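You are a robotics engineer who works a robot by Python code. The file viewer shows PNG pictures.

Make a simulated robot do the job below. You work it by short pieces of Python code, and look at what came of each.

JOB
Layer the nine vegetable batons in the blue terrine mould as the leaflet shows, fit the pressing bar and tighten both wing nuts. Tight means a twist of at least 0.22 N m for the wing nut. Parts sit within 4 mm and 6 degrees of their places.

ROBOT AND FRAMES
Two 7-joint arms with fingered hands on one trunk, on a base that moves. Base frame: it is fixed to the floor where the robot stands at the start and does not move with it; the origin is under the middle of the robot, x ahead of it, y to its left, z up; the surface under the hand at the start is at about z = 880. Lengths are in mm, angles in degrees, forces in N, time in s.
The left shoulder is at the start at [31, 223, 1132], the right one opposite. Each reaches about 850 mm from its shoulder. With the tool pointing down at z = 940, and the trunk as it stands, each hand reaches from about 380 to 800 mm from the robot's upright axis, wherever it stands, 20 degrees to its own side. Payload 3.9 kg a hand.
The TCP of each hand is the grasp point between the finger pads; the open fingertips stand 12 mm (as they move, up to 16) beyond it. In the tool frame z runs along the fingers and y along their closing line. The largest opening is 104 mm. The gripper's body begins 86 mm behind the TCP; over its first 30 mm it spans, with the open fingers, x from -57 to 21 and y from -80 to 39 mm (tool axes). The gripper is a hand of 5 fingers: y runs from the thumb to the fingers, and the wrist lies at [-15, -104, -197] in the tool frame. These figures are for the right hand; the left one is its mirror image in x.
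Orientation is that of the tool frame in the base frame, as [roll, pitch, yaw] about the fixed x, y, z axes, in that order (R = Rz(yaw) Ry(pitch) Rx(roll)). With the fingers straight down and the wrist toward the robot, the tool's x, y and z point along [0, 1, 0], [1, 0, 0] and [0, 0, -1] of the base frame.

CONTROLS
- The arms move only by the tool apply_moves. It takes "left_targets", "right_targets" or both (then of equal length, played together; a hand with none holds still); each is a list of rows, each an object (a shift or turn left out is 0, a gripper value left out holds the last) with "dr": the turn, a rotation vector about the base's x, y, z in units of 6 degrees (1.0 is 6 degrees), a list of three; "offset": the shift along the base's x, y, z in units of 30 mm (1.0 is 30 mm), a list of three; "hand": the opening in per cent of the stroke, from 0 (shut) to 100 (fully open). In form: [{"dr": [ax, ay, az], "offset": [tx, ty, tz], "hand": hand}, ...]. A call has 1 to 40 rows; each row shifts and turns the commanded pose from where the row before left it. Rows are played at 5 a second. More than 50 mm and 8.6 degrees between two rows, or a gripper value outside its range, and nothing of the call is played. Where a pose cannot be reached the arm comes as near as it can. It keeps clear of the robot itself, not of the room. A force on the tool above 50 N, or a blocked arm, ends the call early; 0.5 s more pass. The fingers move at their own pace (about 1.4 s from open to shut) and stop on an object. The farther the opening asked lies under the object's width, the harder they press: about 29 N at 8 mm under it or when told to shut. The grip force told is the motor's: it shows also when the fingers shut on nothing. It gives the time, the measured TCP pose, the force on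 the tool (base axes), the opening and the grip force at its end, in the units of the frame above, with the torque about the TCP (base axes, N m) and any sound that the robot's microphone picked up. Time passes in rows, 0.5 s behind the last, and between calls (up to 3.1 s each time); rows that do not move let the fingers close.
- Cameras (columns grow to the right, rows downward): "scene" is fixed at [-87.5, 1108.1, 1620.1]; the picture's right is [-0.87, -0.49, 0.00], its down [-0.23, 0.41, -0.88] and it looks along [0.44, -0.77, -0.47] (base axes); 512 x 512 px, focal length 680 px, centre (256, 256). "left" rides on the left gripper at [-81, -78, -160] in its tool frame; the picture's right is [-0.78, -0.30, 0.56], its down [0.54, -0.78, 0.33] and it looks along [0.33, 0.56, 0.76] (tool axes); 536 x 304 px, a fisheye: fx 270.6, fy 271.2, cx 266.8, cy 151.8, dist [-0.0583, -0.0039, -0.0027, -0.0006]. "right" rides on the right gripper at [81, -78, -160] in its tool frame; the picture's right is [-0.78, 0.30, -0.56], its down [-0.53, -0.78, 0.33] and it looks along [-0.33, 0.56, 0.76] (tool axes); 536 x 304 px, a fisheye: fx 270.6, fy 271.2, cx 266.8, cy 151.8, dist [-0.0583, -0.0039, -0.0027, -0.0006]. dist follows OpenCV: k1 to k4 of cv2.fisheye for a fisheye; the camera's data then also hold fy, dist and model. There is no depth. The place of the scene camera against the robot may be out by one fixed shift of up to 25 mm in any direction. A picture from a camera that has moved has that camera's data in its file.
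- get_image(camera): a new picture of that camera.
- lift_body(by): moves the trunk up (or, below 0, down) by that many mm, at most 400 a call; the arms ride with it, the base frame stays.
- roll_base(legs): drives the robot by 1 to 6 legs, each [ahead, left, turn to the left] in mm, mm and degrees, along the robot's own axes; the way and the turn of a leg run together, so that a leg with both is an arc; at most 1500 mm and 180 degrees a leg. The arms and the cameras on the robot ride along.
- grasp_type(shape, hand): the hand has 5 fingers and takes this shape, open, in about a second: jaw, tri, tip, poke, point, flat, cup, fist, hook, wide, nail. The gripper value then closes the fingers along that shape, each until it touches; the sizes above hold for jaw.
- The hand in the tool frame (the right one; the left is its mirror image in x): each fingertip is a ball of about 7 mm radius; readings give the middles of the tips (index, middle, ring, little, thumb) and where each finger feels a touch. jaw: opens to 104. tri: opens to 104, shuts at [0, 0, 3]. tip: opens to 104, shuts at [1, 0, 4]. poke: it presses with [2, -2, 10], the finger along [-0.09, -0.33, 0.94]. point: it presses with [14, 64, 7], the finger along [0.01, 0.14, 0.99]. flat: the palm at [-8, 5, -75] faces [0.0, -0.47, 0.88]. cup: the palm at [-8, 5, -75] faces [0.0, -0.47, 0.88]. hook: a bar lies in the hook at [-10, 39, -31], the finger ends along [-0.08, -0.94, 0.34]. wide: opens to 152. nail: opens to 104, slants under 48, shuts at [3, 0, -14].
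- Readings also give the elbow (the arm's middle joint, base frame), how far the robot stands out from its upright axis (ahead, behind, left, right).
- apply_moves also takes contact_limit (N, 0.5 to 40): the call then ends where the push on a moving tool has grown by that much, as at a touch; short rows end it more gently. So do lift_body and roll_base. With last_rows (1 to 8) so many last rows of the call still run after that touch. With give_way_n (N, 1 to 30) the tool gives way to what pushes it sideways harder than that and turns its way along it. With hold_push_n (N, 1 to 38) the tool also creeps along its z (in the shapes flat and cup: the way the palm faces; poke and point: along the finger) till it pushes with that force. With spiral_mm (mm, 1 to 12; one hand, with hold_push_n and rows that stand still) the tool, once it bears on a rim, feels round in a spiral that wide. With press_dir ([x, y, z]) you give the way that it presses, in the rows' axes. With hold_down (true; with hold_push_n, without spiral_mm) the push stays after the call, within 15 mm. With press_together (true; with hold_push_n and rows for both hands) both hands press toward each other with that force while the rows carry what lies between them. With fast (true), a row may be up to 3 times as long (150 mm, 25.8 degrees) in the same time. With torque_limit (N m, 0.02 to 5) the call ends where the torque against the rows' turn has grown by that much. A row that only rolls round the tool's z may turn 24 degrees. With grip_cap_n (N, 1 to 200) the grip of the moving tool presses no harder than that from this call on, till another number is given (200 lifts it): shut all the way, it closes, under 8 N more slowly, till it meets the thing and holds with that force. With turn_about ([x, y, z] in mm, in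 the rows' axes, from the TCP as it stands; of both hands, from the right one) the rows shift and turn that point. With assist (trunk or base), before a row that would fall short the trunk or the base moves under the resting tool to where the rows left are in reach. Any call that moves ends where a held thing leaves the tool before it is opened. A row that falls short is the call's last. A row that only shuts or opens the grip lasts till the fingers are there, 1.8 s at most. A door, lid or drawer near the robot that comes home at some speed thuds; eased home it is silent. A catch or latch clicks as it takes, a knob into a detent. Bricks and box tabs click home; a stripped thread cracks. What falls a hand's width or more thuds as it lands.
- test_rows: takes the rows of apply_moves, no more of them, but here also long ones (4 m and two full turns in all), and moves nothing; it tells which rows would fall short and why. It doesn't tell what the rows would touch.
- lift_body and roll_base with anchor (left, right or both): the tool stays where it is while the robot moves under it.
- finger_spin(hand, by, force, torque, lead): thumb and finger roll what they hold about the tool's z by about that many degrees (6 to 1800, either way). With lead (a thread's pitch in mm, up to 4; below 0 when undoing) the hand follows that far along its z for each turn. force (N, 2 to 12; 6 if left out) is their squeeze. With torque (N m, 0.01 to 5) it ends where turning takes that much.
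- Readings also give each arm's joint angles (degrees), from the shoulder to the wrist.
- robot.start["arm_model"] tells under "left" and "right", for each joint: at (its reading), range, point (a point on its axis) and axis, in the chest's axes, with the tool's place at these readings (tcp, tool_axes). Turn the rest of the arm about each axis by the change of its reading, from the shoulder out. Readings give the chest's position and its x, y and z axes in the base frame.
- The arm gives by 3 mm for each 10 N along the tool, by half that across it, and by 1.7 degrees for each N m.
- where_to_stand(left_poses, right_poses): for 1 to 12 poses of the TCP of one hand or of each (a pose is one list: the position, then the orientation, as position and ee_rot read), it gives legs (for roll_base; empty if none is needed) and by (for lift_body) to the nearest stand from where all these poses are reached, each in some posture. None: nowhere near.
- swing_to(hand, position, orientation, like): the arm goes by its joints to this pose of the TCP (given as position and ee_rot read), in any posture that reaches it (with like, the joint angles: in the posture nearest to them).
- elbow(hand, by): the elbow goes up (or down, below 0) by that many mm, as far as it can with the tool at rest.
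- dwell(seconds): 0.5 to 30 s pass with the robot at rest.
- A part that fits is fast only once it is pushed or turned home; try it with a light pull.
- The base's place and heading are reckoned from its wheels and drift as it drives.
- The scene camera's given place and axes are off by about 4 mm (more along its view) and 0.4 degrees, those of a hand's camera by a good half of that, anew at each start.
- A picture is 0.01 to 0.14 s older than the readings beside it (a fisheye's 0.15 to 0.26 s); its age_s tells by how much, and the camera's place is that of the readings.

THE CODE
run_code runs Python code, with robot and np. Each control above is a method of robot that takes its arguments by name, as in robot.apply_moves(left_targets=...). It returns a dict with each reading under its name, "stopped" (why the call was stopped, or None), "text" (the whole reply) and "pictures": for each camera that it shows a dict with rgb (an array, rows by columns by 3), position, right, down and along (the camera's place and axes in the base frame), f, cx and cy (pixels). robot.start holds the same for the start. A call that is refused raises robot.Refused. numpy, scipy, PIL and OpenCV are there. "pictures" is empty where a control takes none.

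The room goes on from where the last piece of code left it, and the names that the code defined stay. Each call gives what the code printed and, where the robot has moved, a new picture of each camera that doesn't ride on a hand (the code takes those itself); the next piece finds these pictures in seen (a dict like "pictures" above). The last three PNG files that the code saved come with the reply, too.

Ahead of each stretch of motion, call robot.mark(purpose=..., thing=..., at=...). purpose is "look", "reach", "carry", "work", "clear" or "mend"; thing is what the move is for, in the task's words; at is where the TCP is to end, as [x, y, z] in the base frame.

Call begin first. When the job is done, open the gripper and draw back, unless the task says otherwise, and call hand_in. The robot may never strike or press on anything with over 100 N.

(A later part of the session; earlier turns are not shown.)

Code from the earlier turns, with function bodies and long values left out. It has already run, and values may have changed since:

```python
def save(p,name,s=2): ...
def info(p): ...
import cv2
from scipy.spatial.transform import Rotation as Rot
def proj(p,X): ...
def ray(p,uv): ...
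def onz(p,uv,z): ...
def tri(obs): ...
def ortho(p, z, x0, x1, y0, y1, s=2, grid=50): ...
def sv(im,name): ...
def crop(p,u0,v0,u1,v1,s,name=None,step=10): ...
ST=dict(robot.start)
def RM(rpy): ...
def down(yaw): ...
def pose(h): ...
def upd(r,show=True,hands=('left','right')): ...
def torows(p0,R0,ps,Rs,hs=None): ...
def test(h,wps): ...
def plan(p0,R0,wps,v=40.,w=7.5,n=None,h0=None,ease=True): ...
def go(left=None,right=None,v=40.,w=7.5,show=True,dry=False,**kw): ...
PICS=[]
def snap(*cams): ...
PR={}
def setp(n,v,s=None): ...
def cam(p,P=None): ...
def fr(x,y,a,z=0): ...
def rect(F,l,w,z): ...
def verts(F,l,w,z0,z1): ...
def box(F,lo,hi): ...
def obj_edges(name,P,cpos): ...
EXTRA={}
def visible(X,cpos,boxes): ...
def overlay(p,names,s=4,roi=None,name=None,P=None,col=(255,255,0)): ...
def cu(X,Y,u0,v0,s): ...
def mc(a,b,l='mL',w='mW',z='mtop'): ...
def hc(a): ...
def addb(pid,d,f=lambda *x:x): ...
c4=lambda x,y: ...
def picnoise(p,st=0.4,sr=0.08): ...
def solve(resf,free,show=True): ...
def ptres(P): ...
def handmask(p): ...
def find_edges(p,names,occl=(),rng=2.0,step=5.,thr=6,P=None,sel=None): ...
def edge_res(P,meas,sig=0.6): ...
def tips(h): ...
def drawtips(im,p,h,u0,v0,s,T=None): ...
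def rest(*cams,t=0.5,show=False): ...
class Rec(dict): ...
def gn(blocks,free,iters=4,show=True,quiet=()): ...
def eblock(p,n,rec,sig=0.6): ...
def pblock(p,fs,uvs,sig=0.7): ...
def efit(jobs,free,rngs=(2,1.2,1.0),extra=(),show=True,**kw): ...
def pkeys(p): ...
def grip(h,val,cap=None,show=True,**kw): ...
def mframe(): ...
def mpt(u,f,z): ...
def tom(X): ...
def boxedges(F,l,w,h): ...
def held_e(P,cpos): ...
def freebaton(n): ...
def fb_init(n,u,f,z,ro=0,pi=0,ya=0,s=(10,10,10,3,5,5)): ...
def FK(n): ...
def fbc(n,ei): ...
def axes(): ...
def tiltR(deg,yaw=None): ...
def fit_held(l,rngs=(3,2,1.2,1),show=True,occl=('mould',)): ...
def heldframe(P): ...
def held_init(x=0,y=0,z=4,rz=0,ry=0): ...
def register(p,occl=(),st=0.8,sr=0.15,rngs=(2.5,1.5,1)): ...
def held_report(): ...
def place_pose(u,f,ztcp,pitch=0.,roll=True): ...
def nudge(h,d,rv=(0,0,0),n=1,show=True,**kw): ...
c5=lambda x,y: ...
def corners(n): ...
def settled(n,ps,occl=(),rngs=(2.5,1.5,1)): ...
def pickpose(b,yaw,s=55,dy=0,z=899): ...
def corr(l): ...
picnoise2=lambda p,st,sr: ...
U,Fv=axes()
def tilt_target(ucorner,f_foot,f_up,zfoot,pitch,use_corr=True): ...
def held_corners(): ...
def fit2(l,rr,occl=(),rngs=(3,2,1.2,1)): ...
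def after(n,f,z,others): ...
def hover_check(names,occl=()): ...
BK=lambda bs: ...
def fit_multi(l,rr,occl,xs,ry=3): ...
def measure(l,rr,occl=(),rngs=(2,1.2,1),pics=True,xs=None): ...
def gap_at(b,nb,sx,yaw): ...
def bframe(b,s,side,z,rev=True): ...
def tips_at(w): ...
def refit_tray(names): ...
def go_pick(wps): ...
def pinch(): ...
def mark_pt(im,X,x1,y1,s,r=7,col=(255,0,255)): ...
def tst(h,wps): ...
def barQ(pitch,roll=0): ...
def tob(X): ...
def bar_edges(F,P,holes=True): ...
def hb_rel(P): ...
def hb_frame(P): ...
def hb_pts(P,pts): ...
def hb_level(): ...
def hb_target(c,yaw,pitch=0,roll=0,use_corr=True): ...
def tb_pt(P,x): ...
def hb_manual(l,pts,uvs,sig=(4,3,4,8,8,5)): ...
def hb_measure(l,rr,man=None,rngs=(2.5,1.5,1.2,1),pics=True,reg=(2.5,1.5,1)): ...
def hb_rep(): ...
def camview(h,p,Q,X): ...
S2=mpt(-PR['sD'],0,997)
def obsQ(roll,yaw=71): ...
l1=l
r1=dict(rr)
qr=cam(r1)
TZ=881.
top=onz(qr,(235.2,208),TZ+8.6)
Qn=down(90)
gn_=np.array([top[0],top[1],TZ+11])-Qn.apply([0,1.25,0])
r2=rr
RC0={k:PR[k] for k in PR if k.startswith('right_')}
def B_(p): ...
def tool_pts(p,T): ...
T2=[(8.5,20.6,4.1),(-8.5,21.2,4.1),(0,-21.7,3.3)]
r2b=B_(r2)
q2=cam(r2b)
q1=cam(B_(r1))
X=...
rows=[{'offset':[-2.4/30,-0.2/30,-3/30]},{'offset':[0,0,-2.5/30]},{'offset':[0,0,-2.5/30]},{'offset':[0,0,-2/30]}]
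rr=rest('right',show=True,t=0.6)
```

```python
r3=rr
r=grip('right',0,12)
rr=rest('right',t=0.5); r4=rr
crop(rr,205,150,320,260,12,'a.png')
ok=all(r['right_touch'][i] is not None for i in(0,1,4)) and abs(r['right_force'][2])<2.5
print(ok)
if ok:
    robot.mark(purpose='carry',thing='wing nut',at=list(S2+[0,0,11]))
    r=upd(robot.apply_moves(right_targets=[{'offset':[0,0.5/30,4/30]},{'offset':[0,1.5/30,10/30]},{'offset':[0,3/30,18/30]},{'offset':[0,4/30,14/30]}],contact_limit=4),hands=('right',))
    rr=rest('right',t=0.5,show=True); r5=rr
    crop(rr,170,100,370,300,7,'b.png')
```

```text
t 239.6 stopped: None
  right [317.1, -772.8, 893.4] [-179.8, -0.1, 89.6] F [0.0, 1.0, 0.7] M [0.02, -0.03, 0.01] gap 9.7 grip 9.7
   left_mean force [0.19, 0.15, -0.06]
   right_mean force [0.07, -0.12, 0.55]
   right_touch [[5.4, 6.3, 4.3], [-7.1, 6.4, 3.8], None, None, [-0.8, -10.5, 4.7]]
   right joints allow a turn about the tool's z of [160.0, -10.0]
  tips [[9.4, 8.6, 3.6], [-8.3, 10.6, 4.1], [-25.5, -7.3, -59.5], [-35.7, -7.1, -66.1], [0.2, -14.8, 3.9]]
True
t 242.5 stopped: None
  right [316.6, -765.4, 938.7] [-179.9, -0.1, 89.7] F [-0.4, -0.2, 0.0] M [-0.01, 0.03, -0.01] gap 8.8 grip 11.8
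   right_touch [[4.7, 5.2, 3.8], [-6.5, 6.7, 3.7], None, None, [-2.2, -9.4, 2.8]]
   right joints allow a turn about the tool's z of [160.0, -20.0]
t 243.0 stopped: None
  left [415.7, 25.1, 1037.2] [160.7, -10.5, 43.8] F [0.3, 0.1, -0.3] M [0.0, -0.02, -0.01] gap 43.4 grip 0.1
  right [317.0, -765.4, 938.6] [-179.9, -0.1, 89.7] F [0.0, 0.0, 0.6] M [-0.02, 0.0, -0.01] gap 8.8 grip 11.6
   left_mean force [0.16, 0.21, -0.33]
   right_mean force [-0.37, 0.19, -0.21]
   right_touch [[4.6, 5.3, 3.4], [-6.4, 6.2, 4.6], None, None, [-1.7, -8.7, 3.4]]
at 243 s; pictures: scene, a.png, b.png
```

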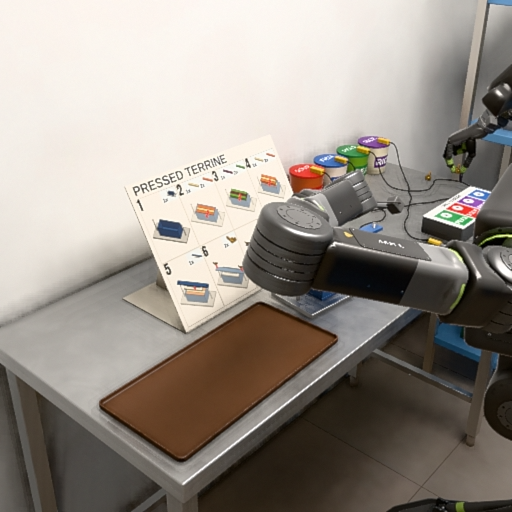

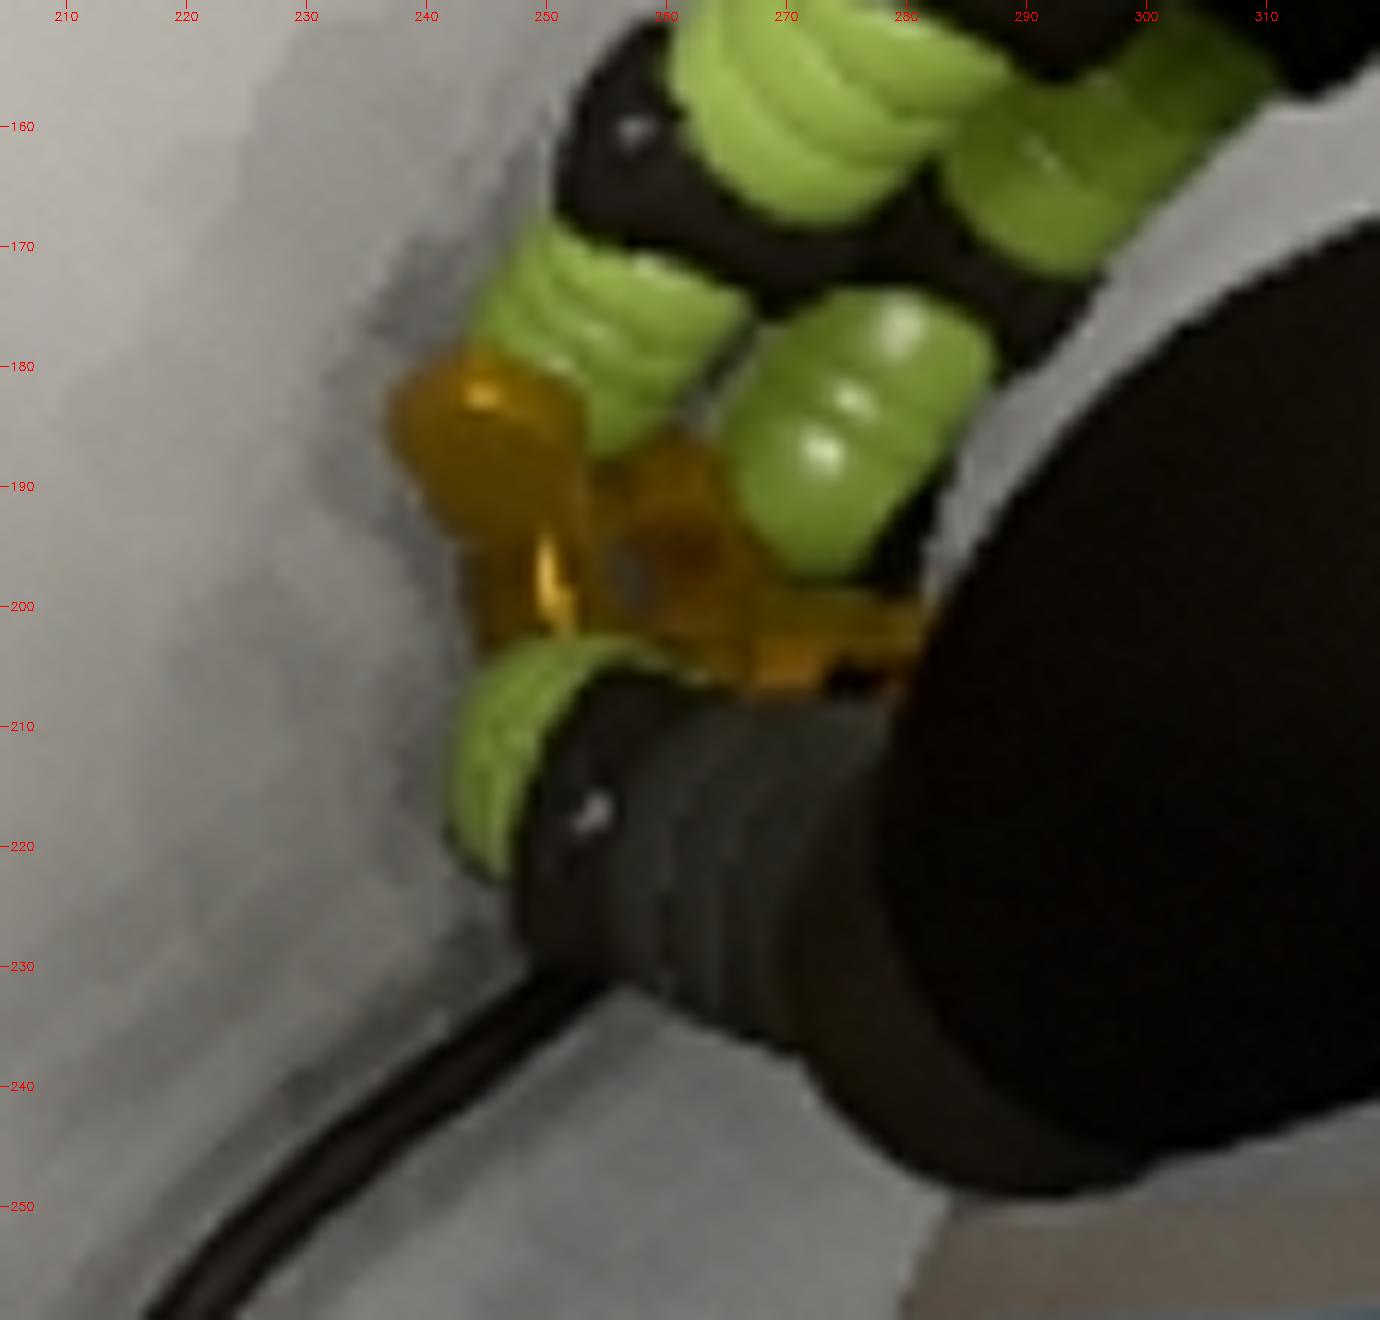

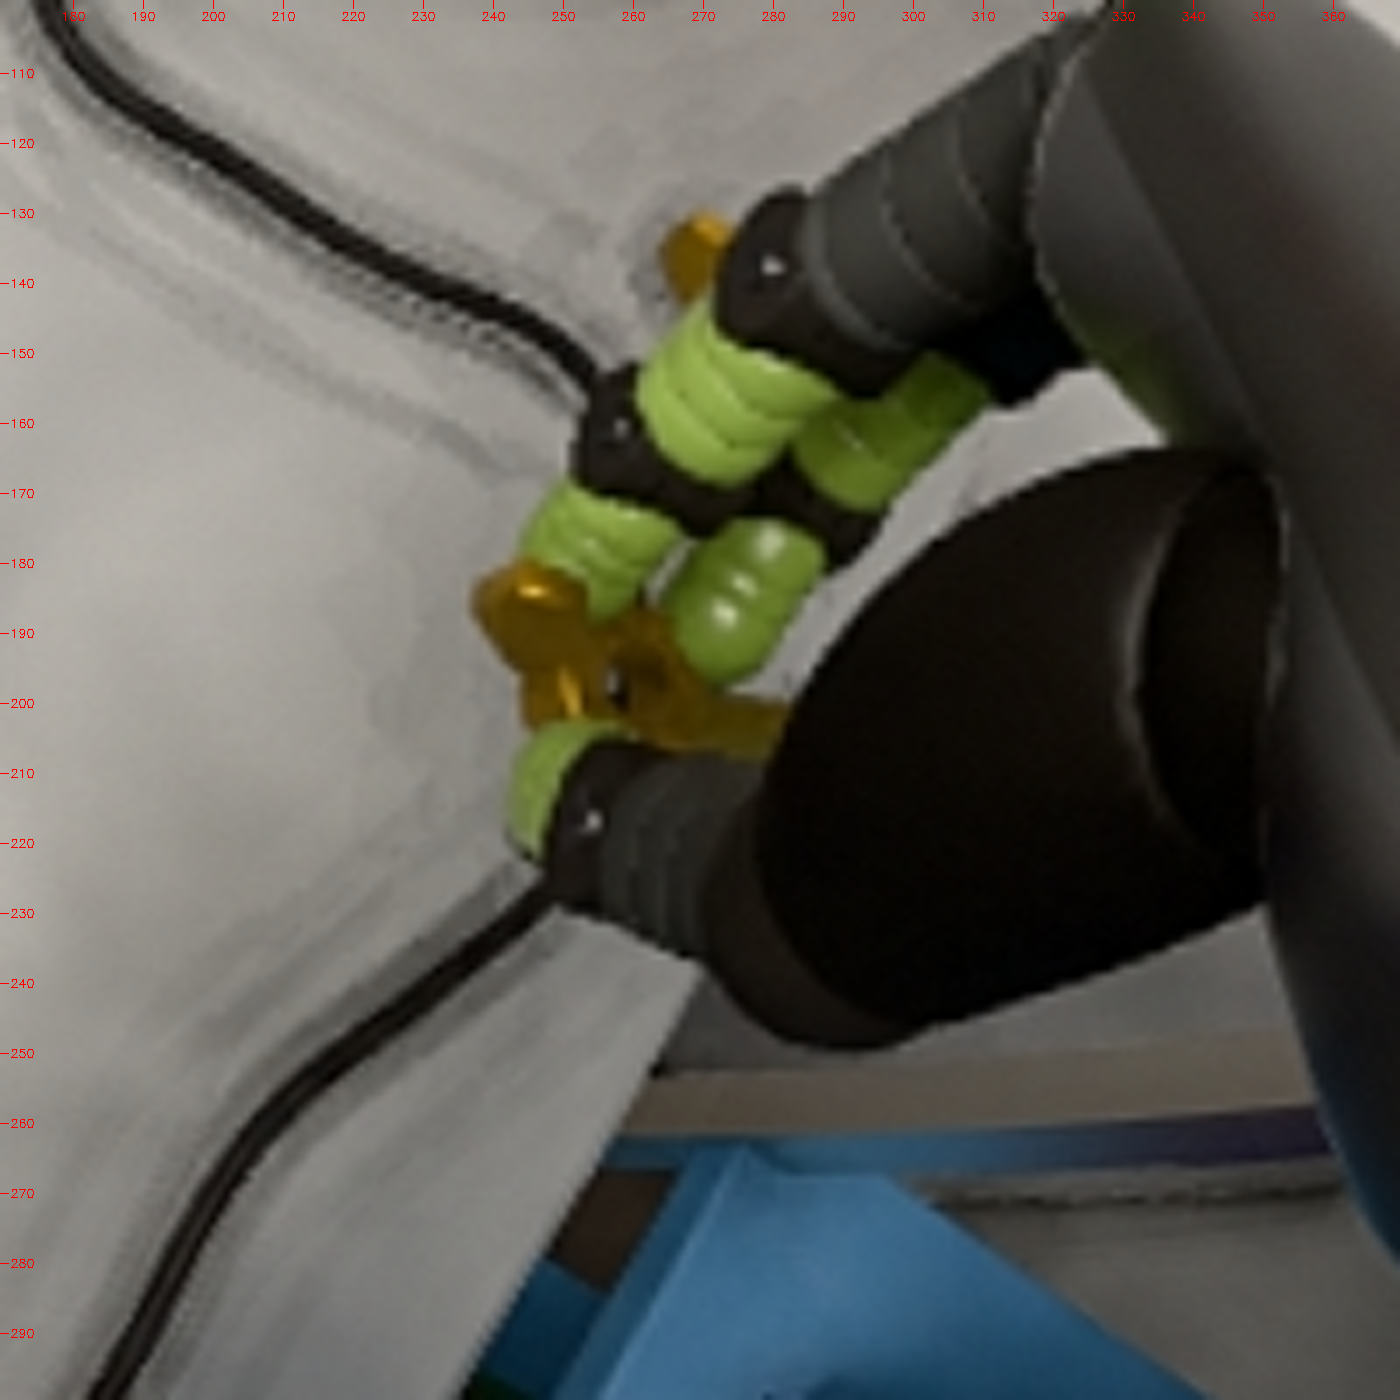

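```python
nut_t=np.array([-1.0,-0.7,10.7])
def nut_pose(base,yaw): Q=down(yaw); return np.asarray(base,float)-Q.apply(nut_t),Q
wps=[([325,-700,1000],down(97)),([345,-530,1045],down(130)),([355,-370,1055],down(185)),([357,-240,1050],down(250)),nut_pose(S2+[0,0,26],283),nut_pose(S2+[0,0,6],290)]
go(right=wps,v=45,w=8,dry=True)
print(tst('right',wps+[nut_pose(S2,y) for y in (260,230,200,170,140,110,80,50)])[:300])
```

```text
28 every row is in reach
right fingertips at the last pose, as now bent (base frame): [[351.0, -198.0, 1010.0], [342.0, -182.0, 1010.0], [352.0, -162.0, 1079.0], [348.0, -150.0, 1084.0], [369.0, -182.0, 1011.0]]
every row is in reach
right fingertips at the last pose, as now bent (base frame): [[369.0, -184.0, 1004.0], [360.0, -199.0, 1004.0], [337.0, -201.0, 1073.0], [330.0, -211.0, 1078.0], [346.0, -177.0, 1005.0]]
at 243 s; pictures: scene
```

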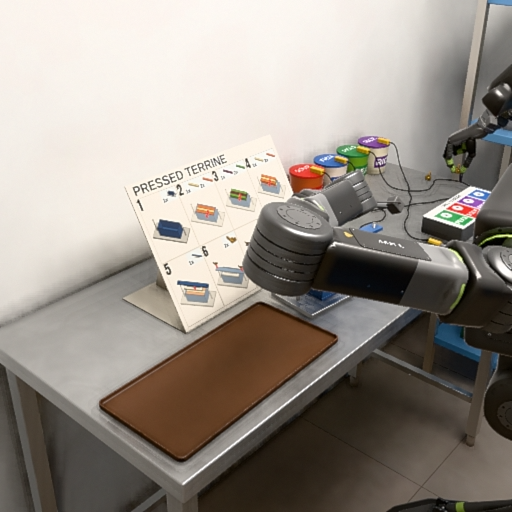

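```python
r=go(right=wps,v=45,w=8)
print(r['right_elbow'],r['right_joint angles'])
l,rr=rest('left','right',t=0.7,show=True)
def avgpic(c,p,n=3):
    ps=[robot.get_image(camera=c)['pictures'][c] for i in range(n)]; p['rgb']=np.mean([x['rgb'].astype(float) for x in ps]+[p['rgb'].astype(float)],0).round().astype(np.uint8); return p
avgpic('left',l); avgpic('right',rr)
crop(l,370,0,460,70,16,'a.png'); save(rr,'b.png',3)
```

```text
t 250.0 stopped: None
  right [357.0, -186.9, 1014.0] [179.9, 0.0, -69.8] F [0.1, -1.2, -0.1] M [-0.03, 0.03, 0.0] gap 8.2 grip 12.1
   right_touch [[4.5, 6.5, 5.2], [-7.3, 7.5, 3.6], None, None, [-3.0, -7.4, 3.6]]
   right joints allow a turn about the tool's z of [320.0, -50.0]
[297.9, -399.1, 1216.9] [111.7, 35.7, -99.8, 100.5, 131.1, -114.3, -131.4]
t 250.7 stopped: None
  left [418.1, 26.3, 1037.8] [160.7, -10.4, 43.8] F [0.1, -0.6, -0.3] M [0.01, -0.03, 0.0] gap 43.4 grip 0.1
  right [356.7, -186.4, 1014.0] [179.9, 0.0, -69.7] F [-0.6, -0.7, -0.4] M [0.02, 0.01, 0.0] gap 8.2 grip 12.1
   left_mean force [0.22, 0.28, -0.11]
   right_mean force [0.35, 0.14, -0.35]
   right_touch [[3.1, 6.4, 3.7], [-7.3, 7.4, 3.8], None, None, [-3.2, -7.6, 3.0]]
at 251 s; pictures: scene, a.png, b.png
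```

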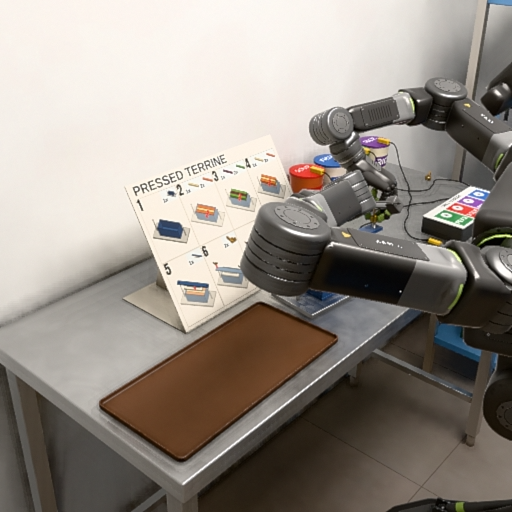

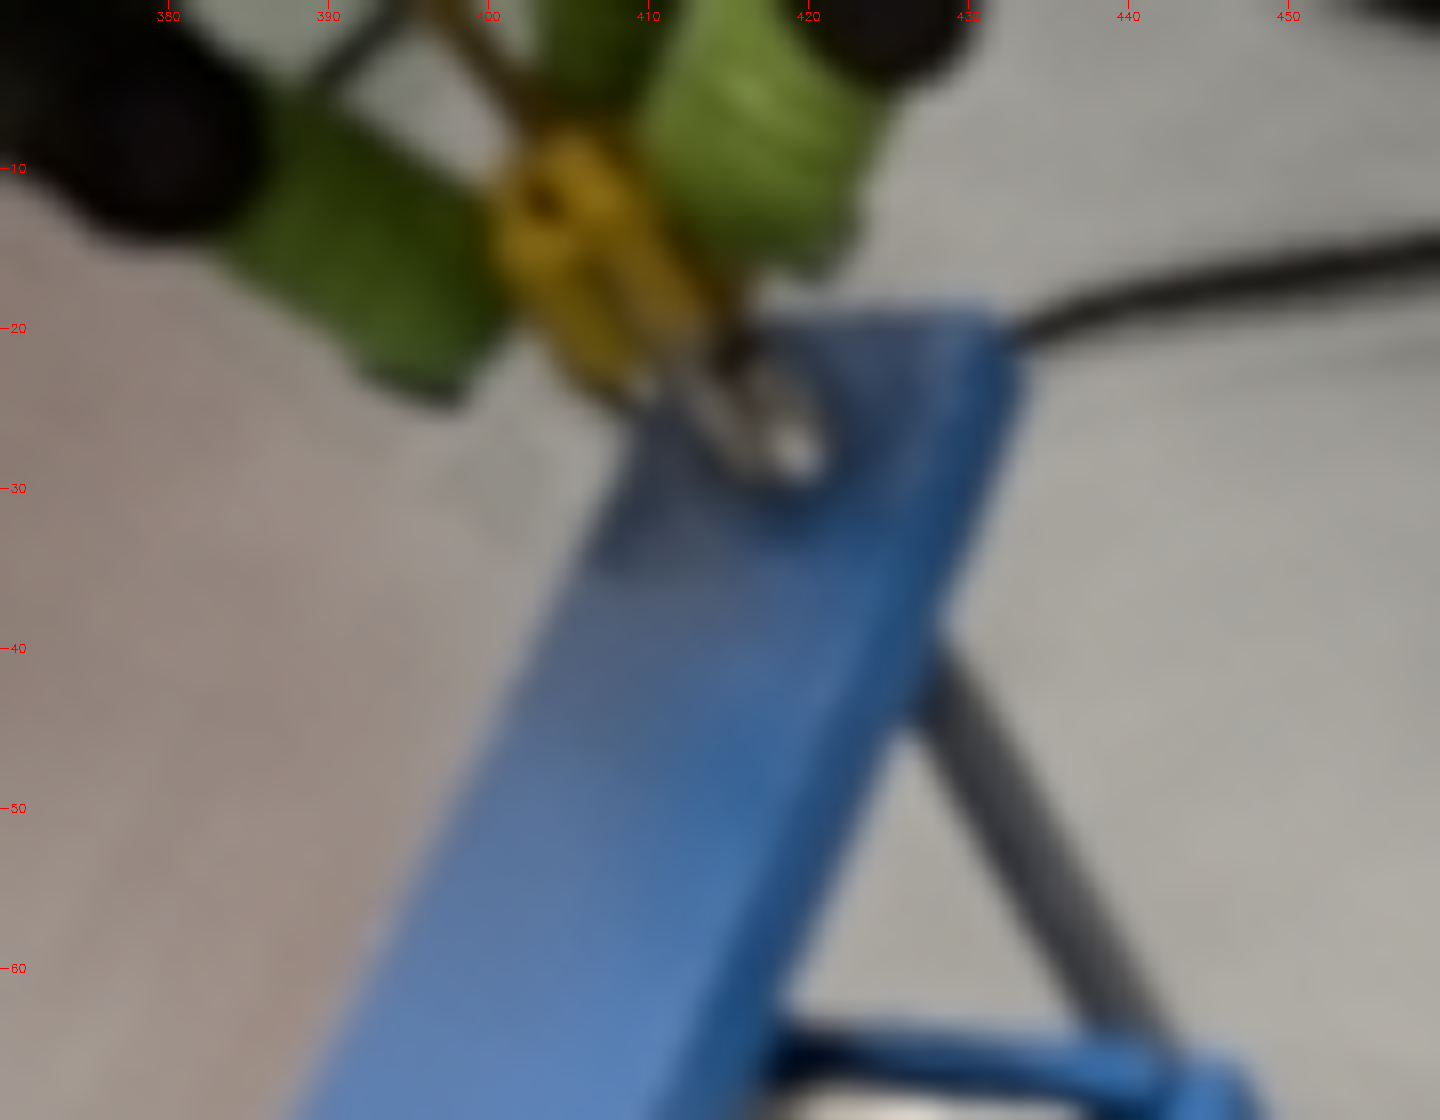

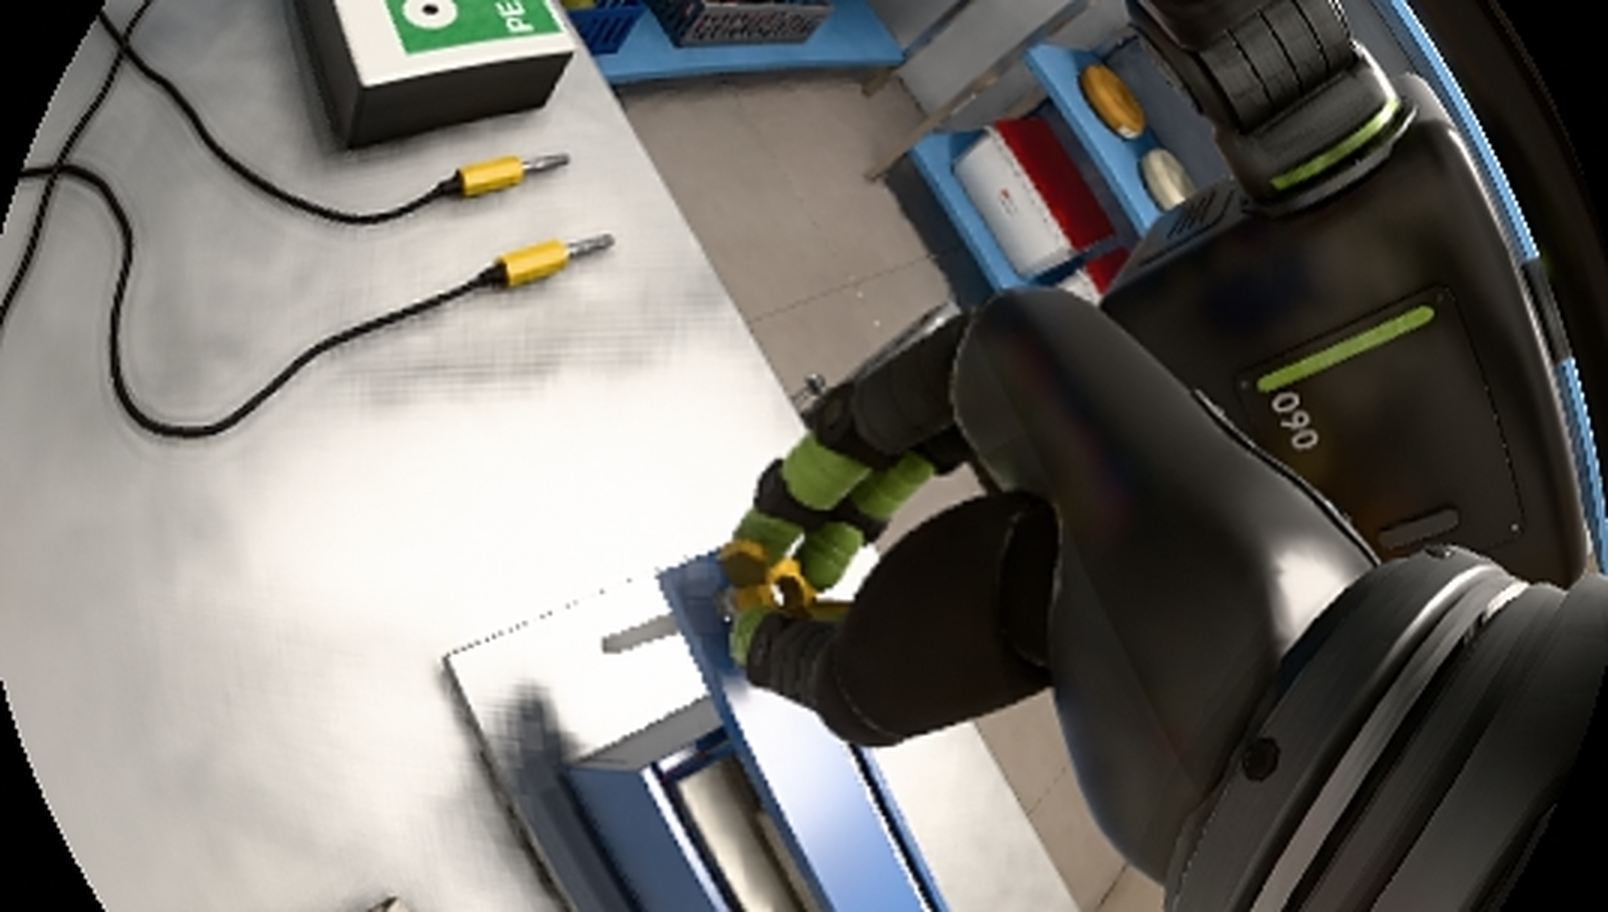

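```python
l6,r6=l,rr
def gam(im,g=0.6): return (255*(im/255.)**g).astype(np.uint8)
ims=[gam(crop(p,228,168,298,222,11,step=10)) for p in (r3,r4,r5,r6)]
sv(np.vstack([np.hstack(ims[:2]),np.hstack(ims[2:])]),'a.png')
s=snap('scene'); avgpic('scene',s); crop(s,355,195,400,245,24,'b.png',step=5)
```

```text
at 251 s; pictures: a.png, b.png
```

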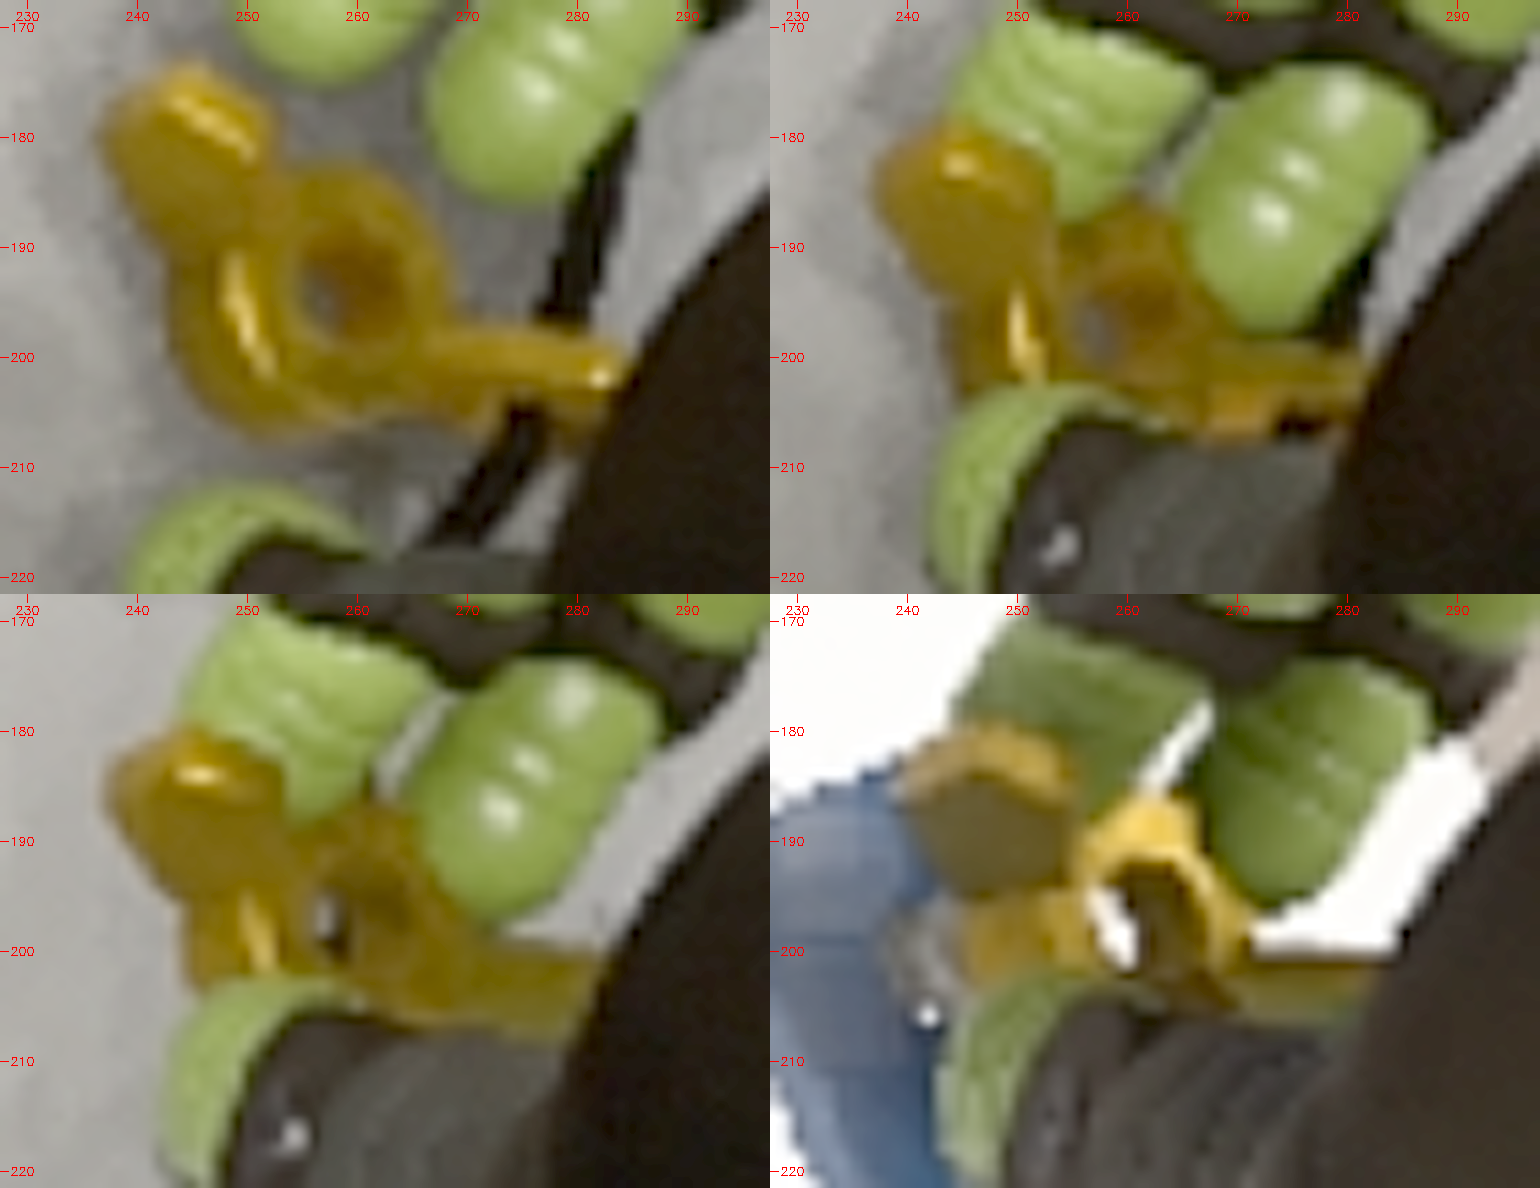

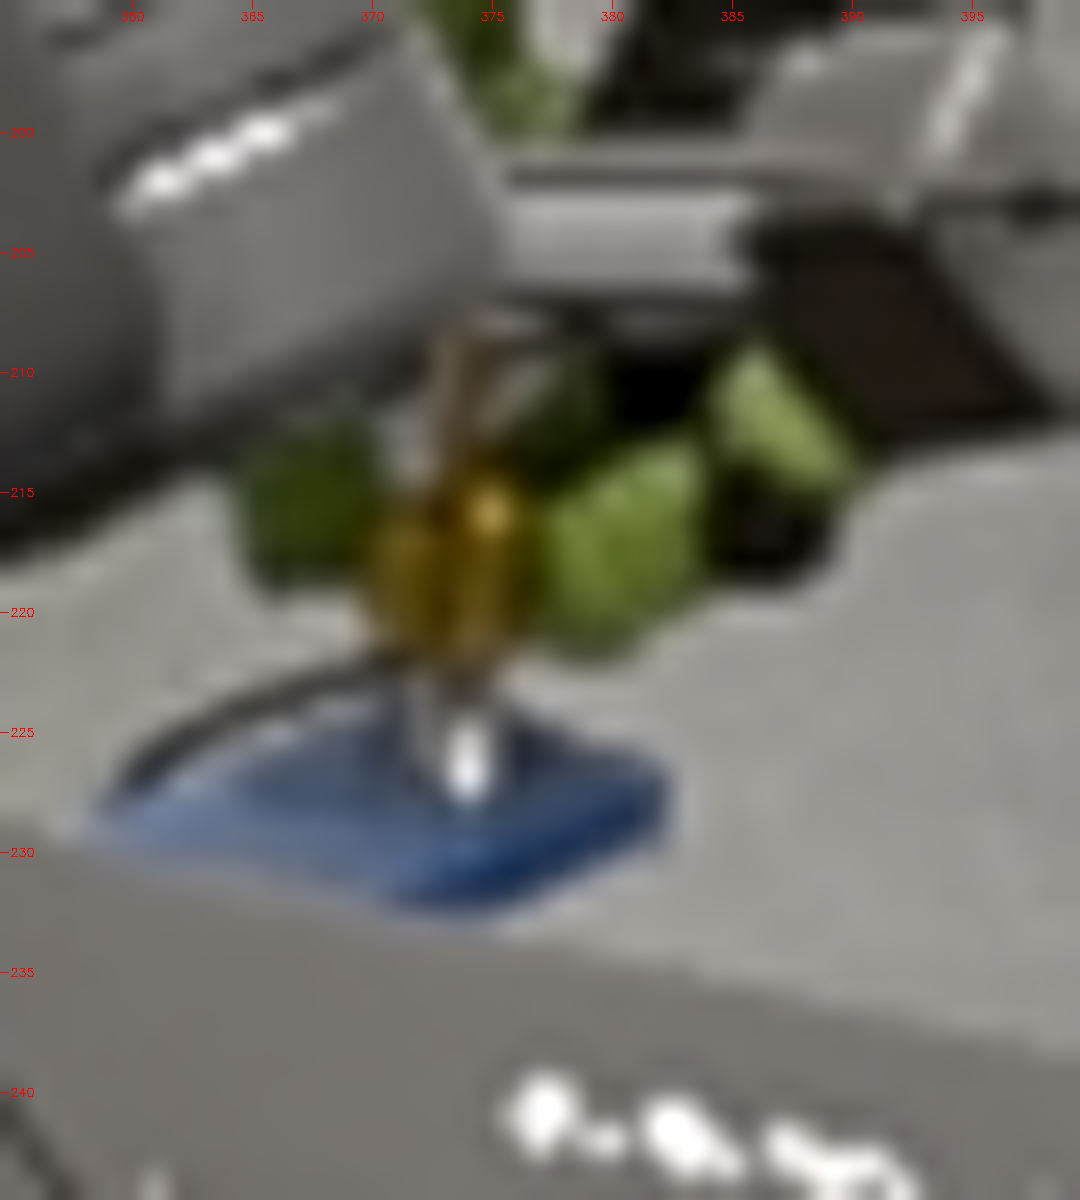

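```python
def relcam(h):
    Ps=[];Rs=[]
    for p in PICS:
        if p['cam']==h:
            a,Q=p['tcp']; A=np.stack([p['right'],p['down'],p['along']],1); Uu,_,Vt=np.linalg.svd(A)
            Ps.append(Q.inv().apply(p['position']-a)); Rs.append(Q.inv()*Rot.from_matrix(Uu@Vt))
    print(h,np.mean(Ps,0).round(2),np.std(Ps,0).round(2)); return np.mean(Ps,0),Rot.concatenate(Rs).mean()
RCp,RCR=relcam('right'); LCp,LCR=relcam('left')
def T_(p):
    "picture with its camera put in the tool frame"
    q=dict(p); q['cam']='rightB'; q['id']=-2; q['position']=RCp.copy(); q['right'],q['down'],q['along']=RCR.as_matrix().T; return q
gn([pblock(T_(r2),[(lambda P,x=x:np.array(x)) for x in T2],[(256.8,167.3),(275,177.7),(248.5,221.2)])],['rightB_t0','rightB_t1'],4)
qt=cam(T_(r3))
for z in(1.5,2.3,3): print('hub top',onz(qt,(259.3,193.3),z), 'r',np.linalg.norm(onz(qt,(257.5,182.4),z)-onz(qt,(259.3,193.3),z)),np.linalg.norm(onz(qt,(268.4,194),z)-onz(qt,(259.3,193.3),z)))
def onplane(q,uv,o,n): d=ray(q,uv); return q['position']+d*((o-q['position'])@n)/(d@n)
c=onz(qt,(259.3,193.3),2.3)
for uv in[(236.3,180),(240,187.5),(243,190),(237.5,177),(243,176.5),(249,181),(250.5,184)]:
    X=onplane(qt,uv,c+[0,-2,0],np.array([0,1.,0])); print(uv,(X[0]-c[0]).round(1),(10.9-X[2]).round(1))
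for uv in[(244.5,172.5),(249,175),(252.3,178)]:
    X=onplane(qt,uv,c+[0,2,0],np.array([0,1.,0])); print('far',uv,(X[0]-c[0]).round(1),(10.9-X[2]).round(1))
```

```text
right [  80.12  -77.31 -160.92] [0.82 0.54 0.68]
left [ -80.68  -77.58 -159.77] [0.83 0.88 0.82]
n 6 med 0.193 rightB_t0=0.64±0.30 rightB_t1=4.96±0.31
hub top [0.65 1.3  1.5 ] r 8.157579062074724 7.965847898634559
hub top [0.27 1.7  2.3 ] r 8.19808147825238 8.005398368736449
hub top [-0.06  2.06  3.  ] r 8.23352109240785 8.040005030075617
(236.3, 180) 21.3 11.5
(240, 187.5) 14.0 4.4
(243, 190) 10.7 3.4
(237.5, 177) 23.0 16.2
(243, 176.5) 21.2 21.0
(249, 181) 15.7 20.1
(250.5, 184) 12.9 17.6
far (244.5, 172.5) 20.8 19.5
far (249, 175) 17.3 19.9
far (252.3, 178) 13.8 18.8
at 251 s; pictures: none, as the robot has not moved
```

```python
def sb_frame(P):
    o,M=fr(P['m_x'],P['m_y'],P['m_a']); return o+M@np.array([P['sb_u'],-P['sb_f'],0])+[0,0,P['sb_z']],M@Rot.from_euler('xyz',[P['sb_ro'],-P['sb_pi'],P['sb_ya']],degrees=True).as_matrix()
EXTRA['sbar']=lambda P,c: bar_edges(sb_frame(P),P,holes=False)
SB=['sb_u','sb_f','sb_z','sb_ro','sb_pi','sb_ya']
for k,v,s_ in zip(SB,(0.3,0.3,986.5,0,0,0),(0.5,0.5,1,0.5,0.3,0.2)): setp(k,v,s_)
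SSEL={'mould':list(range(24)),'sbar':list(range(8))}
OMASK=[[(0,90),(200,100),(256,120),(283,150),(283,175),(262,190),(250,200),(256,228),(292,224),(303,240),(296,262),(250,275),(180,250),(180,304),(0,304)]]
RHM=[[(536,90),(330,90),(280,115),(240,170),(232,190),(240,225),(285,252),(345,235),(380,304),(536,304)]]
l1['maskpoly']=OMASK; l6['maskpoly']=OMASK+[[(360,0),(435,0),(425,19),(412,28),(390,28)]]; r6['maskpoly']=RHM
def reg2(p,rngs=(4,2.5,1.5,1),st=1.5,sr=0.25):
    picnoise(p,st,sr); efit([(p,['mould','sbar'])],pkeys(p),rngs=rngs,sel=SSEL,step=3.,show=False); print(' reg',p['cam'],np.round([PR[k] for k in pkeys(p)],2))
for p in(l1,l6,r6): reg2(p)
efit([(p,['mould','sbar']) for p in(l1,l6,r6)],SB+pkeys(l1)+pkeys(l6)+pkeys(r6),rngs=(1.5,1),sel=SSEL,step=3.)
WO=np.array([(8,3),(10.7,3.4),(14,4.6),(21.3,11.5),(22.8,16),(21,19.8),(15.7,20),(12.9,17.8),(8,10)])
NK=['n_u','n_f','n_z','n_rx','n_ry','n_a']
def nut_frame(P): return mpt(P['n_u'],P['n_f'],P['n_z']),(Rot.from_rotvec(np.radians(P['n_rx']*U+P['n_ry']*Fv))*Rot.from_euler('z',P['n_a'],degrees=True)).as_matrix()
def nut_pt(P,x): F=nut_frame(P); return F[0]+np.asarray(x,float)@F[1].T
an=np.linspace(0,2*np.pi,40); circ=lambda r,z: np.stack([r*np.cos(an),r*np.sin(an),z+0*an],1)
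def nut_lines():
    L=[circ(8.1,0),circ(8.1,8.6),circ(4.1,8.6),circ(4.1,0)]
    t=np.linspace(0,len(WO)-1,40); W=np.stack([np.interp(t,range(len(WO)),WO[:,i]) for i in(0,1)],1)
    for sg in(1,-1):
        for y in(-1.8,1.8): L.append(np.stack([sg*W[:,0],y+0*t,W[:,1]],1))
    return np.vstack(L)
def nut_view(p,S,s=22,hw=30,hh=24,g=0.7,nut=True):
    q=cam(p); c=proj(q,S+[0,0,8]); H,W=p['rgb'].shape[:2]; u0=int(np.clip(c[0]-hw,0,W-2*hw)); v0=int(np.clip(c[1]-hh,0,H-2*hh))
    im=gam(crop(p,u0,v0,u0+2*hw,v0+2*hh,s,step=10),g)
    def dr(X,col):
        for u,v in proj(q,X): cv2.circle(im,(int((u-u0+.5)*s),int((v-v0+.5)*s)),1,col,-1)
    if nut: dr(nut_pt(PR,nut_lines()),(255,0,0))
    dr(S+circ(3.8,0),(0,255,255)); dr(S+circ(3.8,PR['sb_z']-997),(0,255,255))
    for a,b in EXTRA['sbar'](PR,None)[0][:8]: dr(a+np.linspace(0,1,int(np.linalg.norm(b-a)))[:,None]*(b-a),(255,255,0))
    return im
for k,v,s_ in zip(NK,(-114.6,0,1003,0,0,290+8),(3,3,2,3,3,10)): setp(k,v,s_)
gn([pblock(r6,[(lambda P,x=x:nut_pt(P,x)) for x in [(0,0,8.6),(21.3,1.8,11.5),(20.8,-1.8,19.5),(13.8,-1.8,18.8)]],[(261.7,197.3),(239,185.5),(247,179.3),(255,183)]),pblock(l6,[lambda P:nut_pt(P,(0,0,8.6))],[(405.3,13)])],NK,6)
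sv(np.vstack([nut_view(r6,S2,s=16,hw=40),nut_view(l6,S2,s=16,hw=40)]),'a.png')
```

```text
reg left [-0.66 -0.33  1.45 -0.04  0.2  -0.01]
 reg left [-0.91  0.68  0.87 -0.06  0.21 -0.14]
 reg right [-1.27  1.42 -1.78  0.04  0.08 -0.17]
n 1645 med 0.172 sb_u=0.14±0.21 sb_f=0.86±0.12 sb_z=986.66±0.13 sb_ro=-1.06±0.18 sb_pi=-0.09±0.09 sb_ya=-0.09±0.08
n 10 med 0.231 n_u=-111.93±0.61 n_f=0.15±0.69 n_z=1003.00±0.62 n_rx=-0.96±2.24 n_ry=-0.69±1.99 n_a=292.99±1.94
at 251 s; pictures: a.png
```

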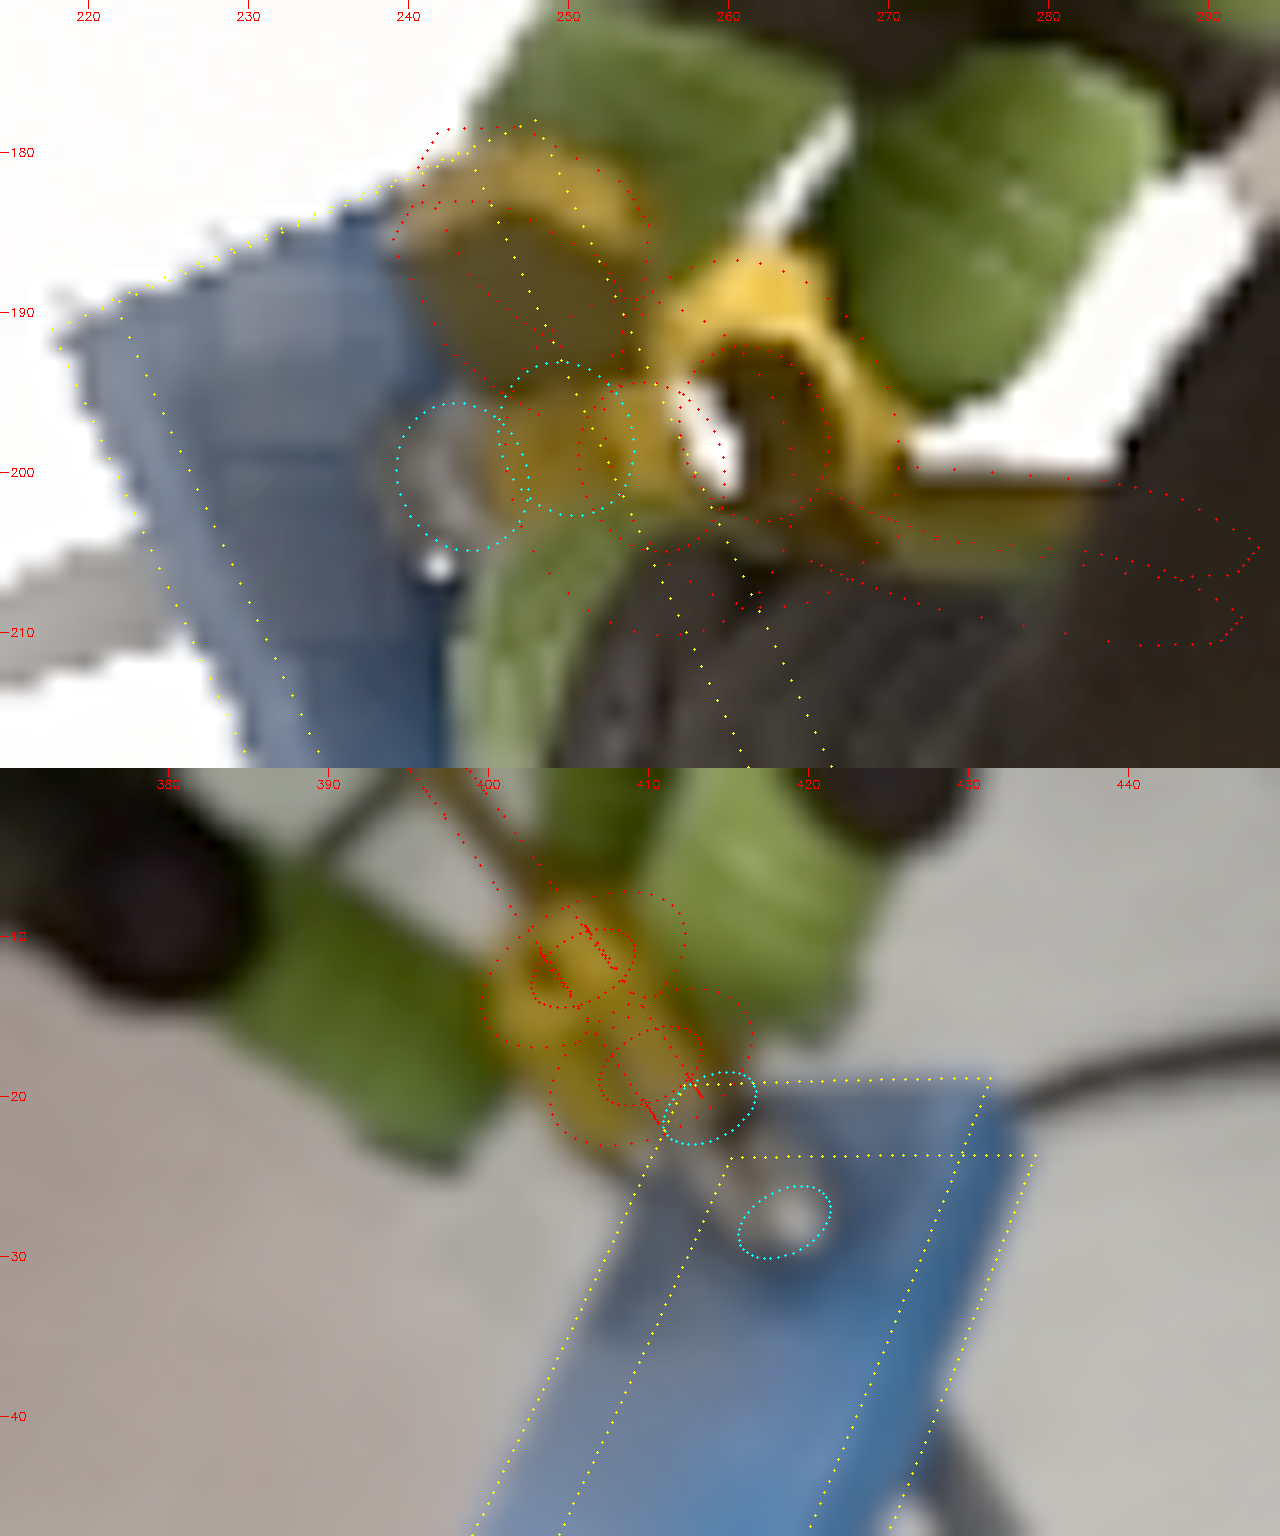

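```python
setp('Hh',10,0.4); setp('Rh',8.1,0.2); setp('ri',4.0,0.2)
an2=np.linspace(0,2*np.pi,181)
def cblock(p,rk,zk,uvs,sig=0.5):
    uvs=np.array(uvs,float)
    def f(P):
        z=P['Hh']*zk; r_=P[rk]; C=proj(cam(p,P),nut_pt(P,np.stack([r_*np.cos(an2),r_*np.sin(an2),z+0*an2],1)))
        out=[]
        for uv in uvs:
            i=min(np.argmin(np.linalg.norm(C-uv,axis=1)),179); t=C[i+1]-C[i]; t/=np.linalg.norm(t); out.append((uv-C[i])@[-t[1],t[0]])
        return np.array(out)
    return (f,1.0,sig)
def nut_lines():
    L=[circ(PR['Rh'],0),circ(PR['Rh'],PR['Hh']),circ(PR['ri'],PR['Hh'])]
    t=np.linspace(0,len(WO)-1,40); W=np.stack([np.interp(t,range(len(WO)),WO[:,i]) for i in(0,1)],1)
    for sg in(1,-1):
        for y in(-1.8,1.8): L.append(np.stack([sg*W[:,0],y+0*t,W[:,1]],1))
    return np.vstack(L)
c=onz(qt,(259.3,193.3),0.9); print(c)
WO=np.array([[(lambda X:(X[0]-c[0],10.9-X[2]))(onplane(qt,uv,c+[0,y,0],np.array([0,1.,0])))][0] for uv,y in[((243,190),-1.8),((240,187.5),-1.8),((236.3,180),-1.8),((237.5,177),-1.8),((244.5,172.5),1.8),((249,175),1.8),((252.3,178),1.8)]]+[(8,10)]); print(WO.round(1))
R6=[('ri',1,[(256.5,194.3),(259,191.8),(262.5,191.5),(265.3,194),(267,199),(257,198.5),(259.5,202)]),('Rh',0,[(244.4,197),(244.4,199.5),(245.2,202.5)]),('Rh',1,[(261,185.8),(264,186.2),(270.8,199)])]
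bl=[cblock(r6,*x) for x in R6]+[cblock(l6,'Rh',1,[(400,12),(400,14.5),(405,6.8)],0.8),cblock(l6,'Rh',0,[(405,22.5),(407.5,24.6),(416,17.5)],0.8),pblock(r6,[(lambda P,x=x:nut_pt(P,x)) for x in [(WO[2,0],1.8,WO[2,1]),(WO[4,0],-1.8,WO[4,1]),(WO[6,0],-1.8,WO[6,1])]],[(239,185.5),(247,179.3),(255,183)],1.0)]
gn(bl,NK+['Hh','Rh','ri'],8)
picnoise(s,1,0.05); efit([(s,['sbar'])],pkeys(s),rngs=(1.5,1),sel={'sbar':[0,1,2,4,5,6]},step=2.,show=False) if False else None
sv(np.vstack([nut_view(r6,S2,s=16,hw=40),nut_view(l6,S2,s=16,hw=40)]),'a.png'); sv(nut_view(s,S2,s=30,hw=20,hh=18),'b.png')
```

```text
[0.93 0.99 0.9 ]
[[10.5  4.5]
 [13.7  5.4]
 [21.  12.5]
 [22.6 17.2]
 [20.7 21.1]
 [17.2 21.5]
 [13.8 20.5]
 [ 8.  10. ]]
n 25 med 0.25 n_u=-112.74±0.35 n_f=0.42±0.37 n_z=1002.11±0.47 n_rx=-0.42±1.70 n_ry=-1.92±1.70 n_a=293.98±1.79 Hh=10.18±0.32 Rh=8.27±0.14 ri=4.22±0.13
at 251 s; pictures: a.png, b.png
```

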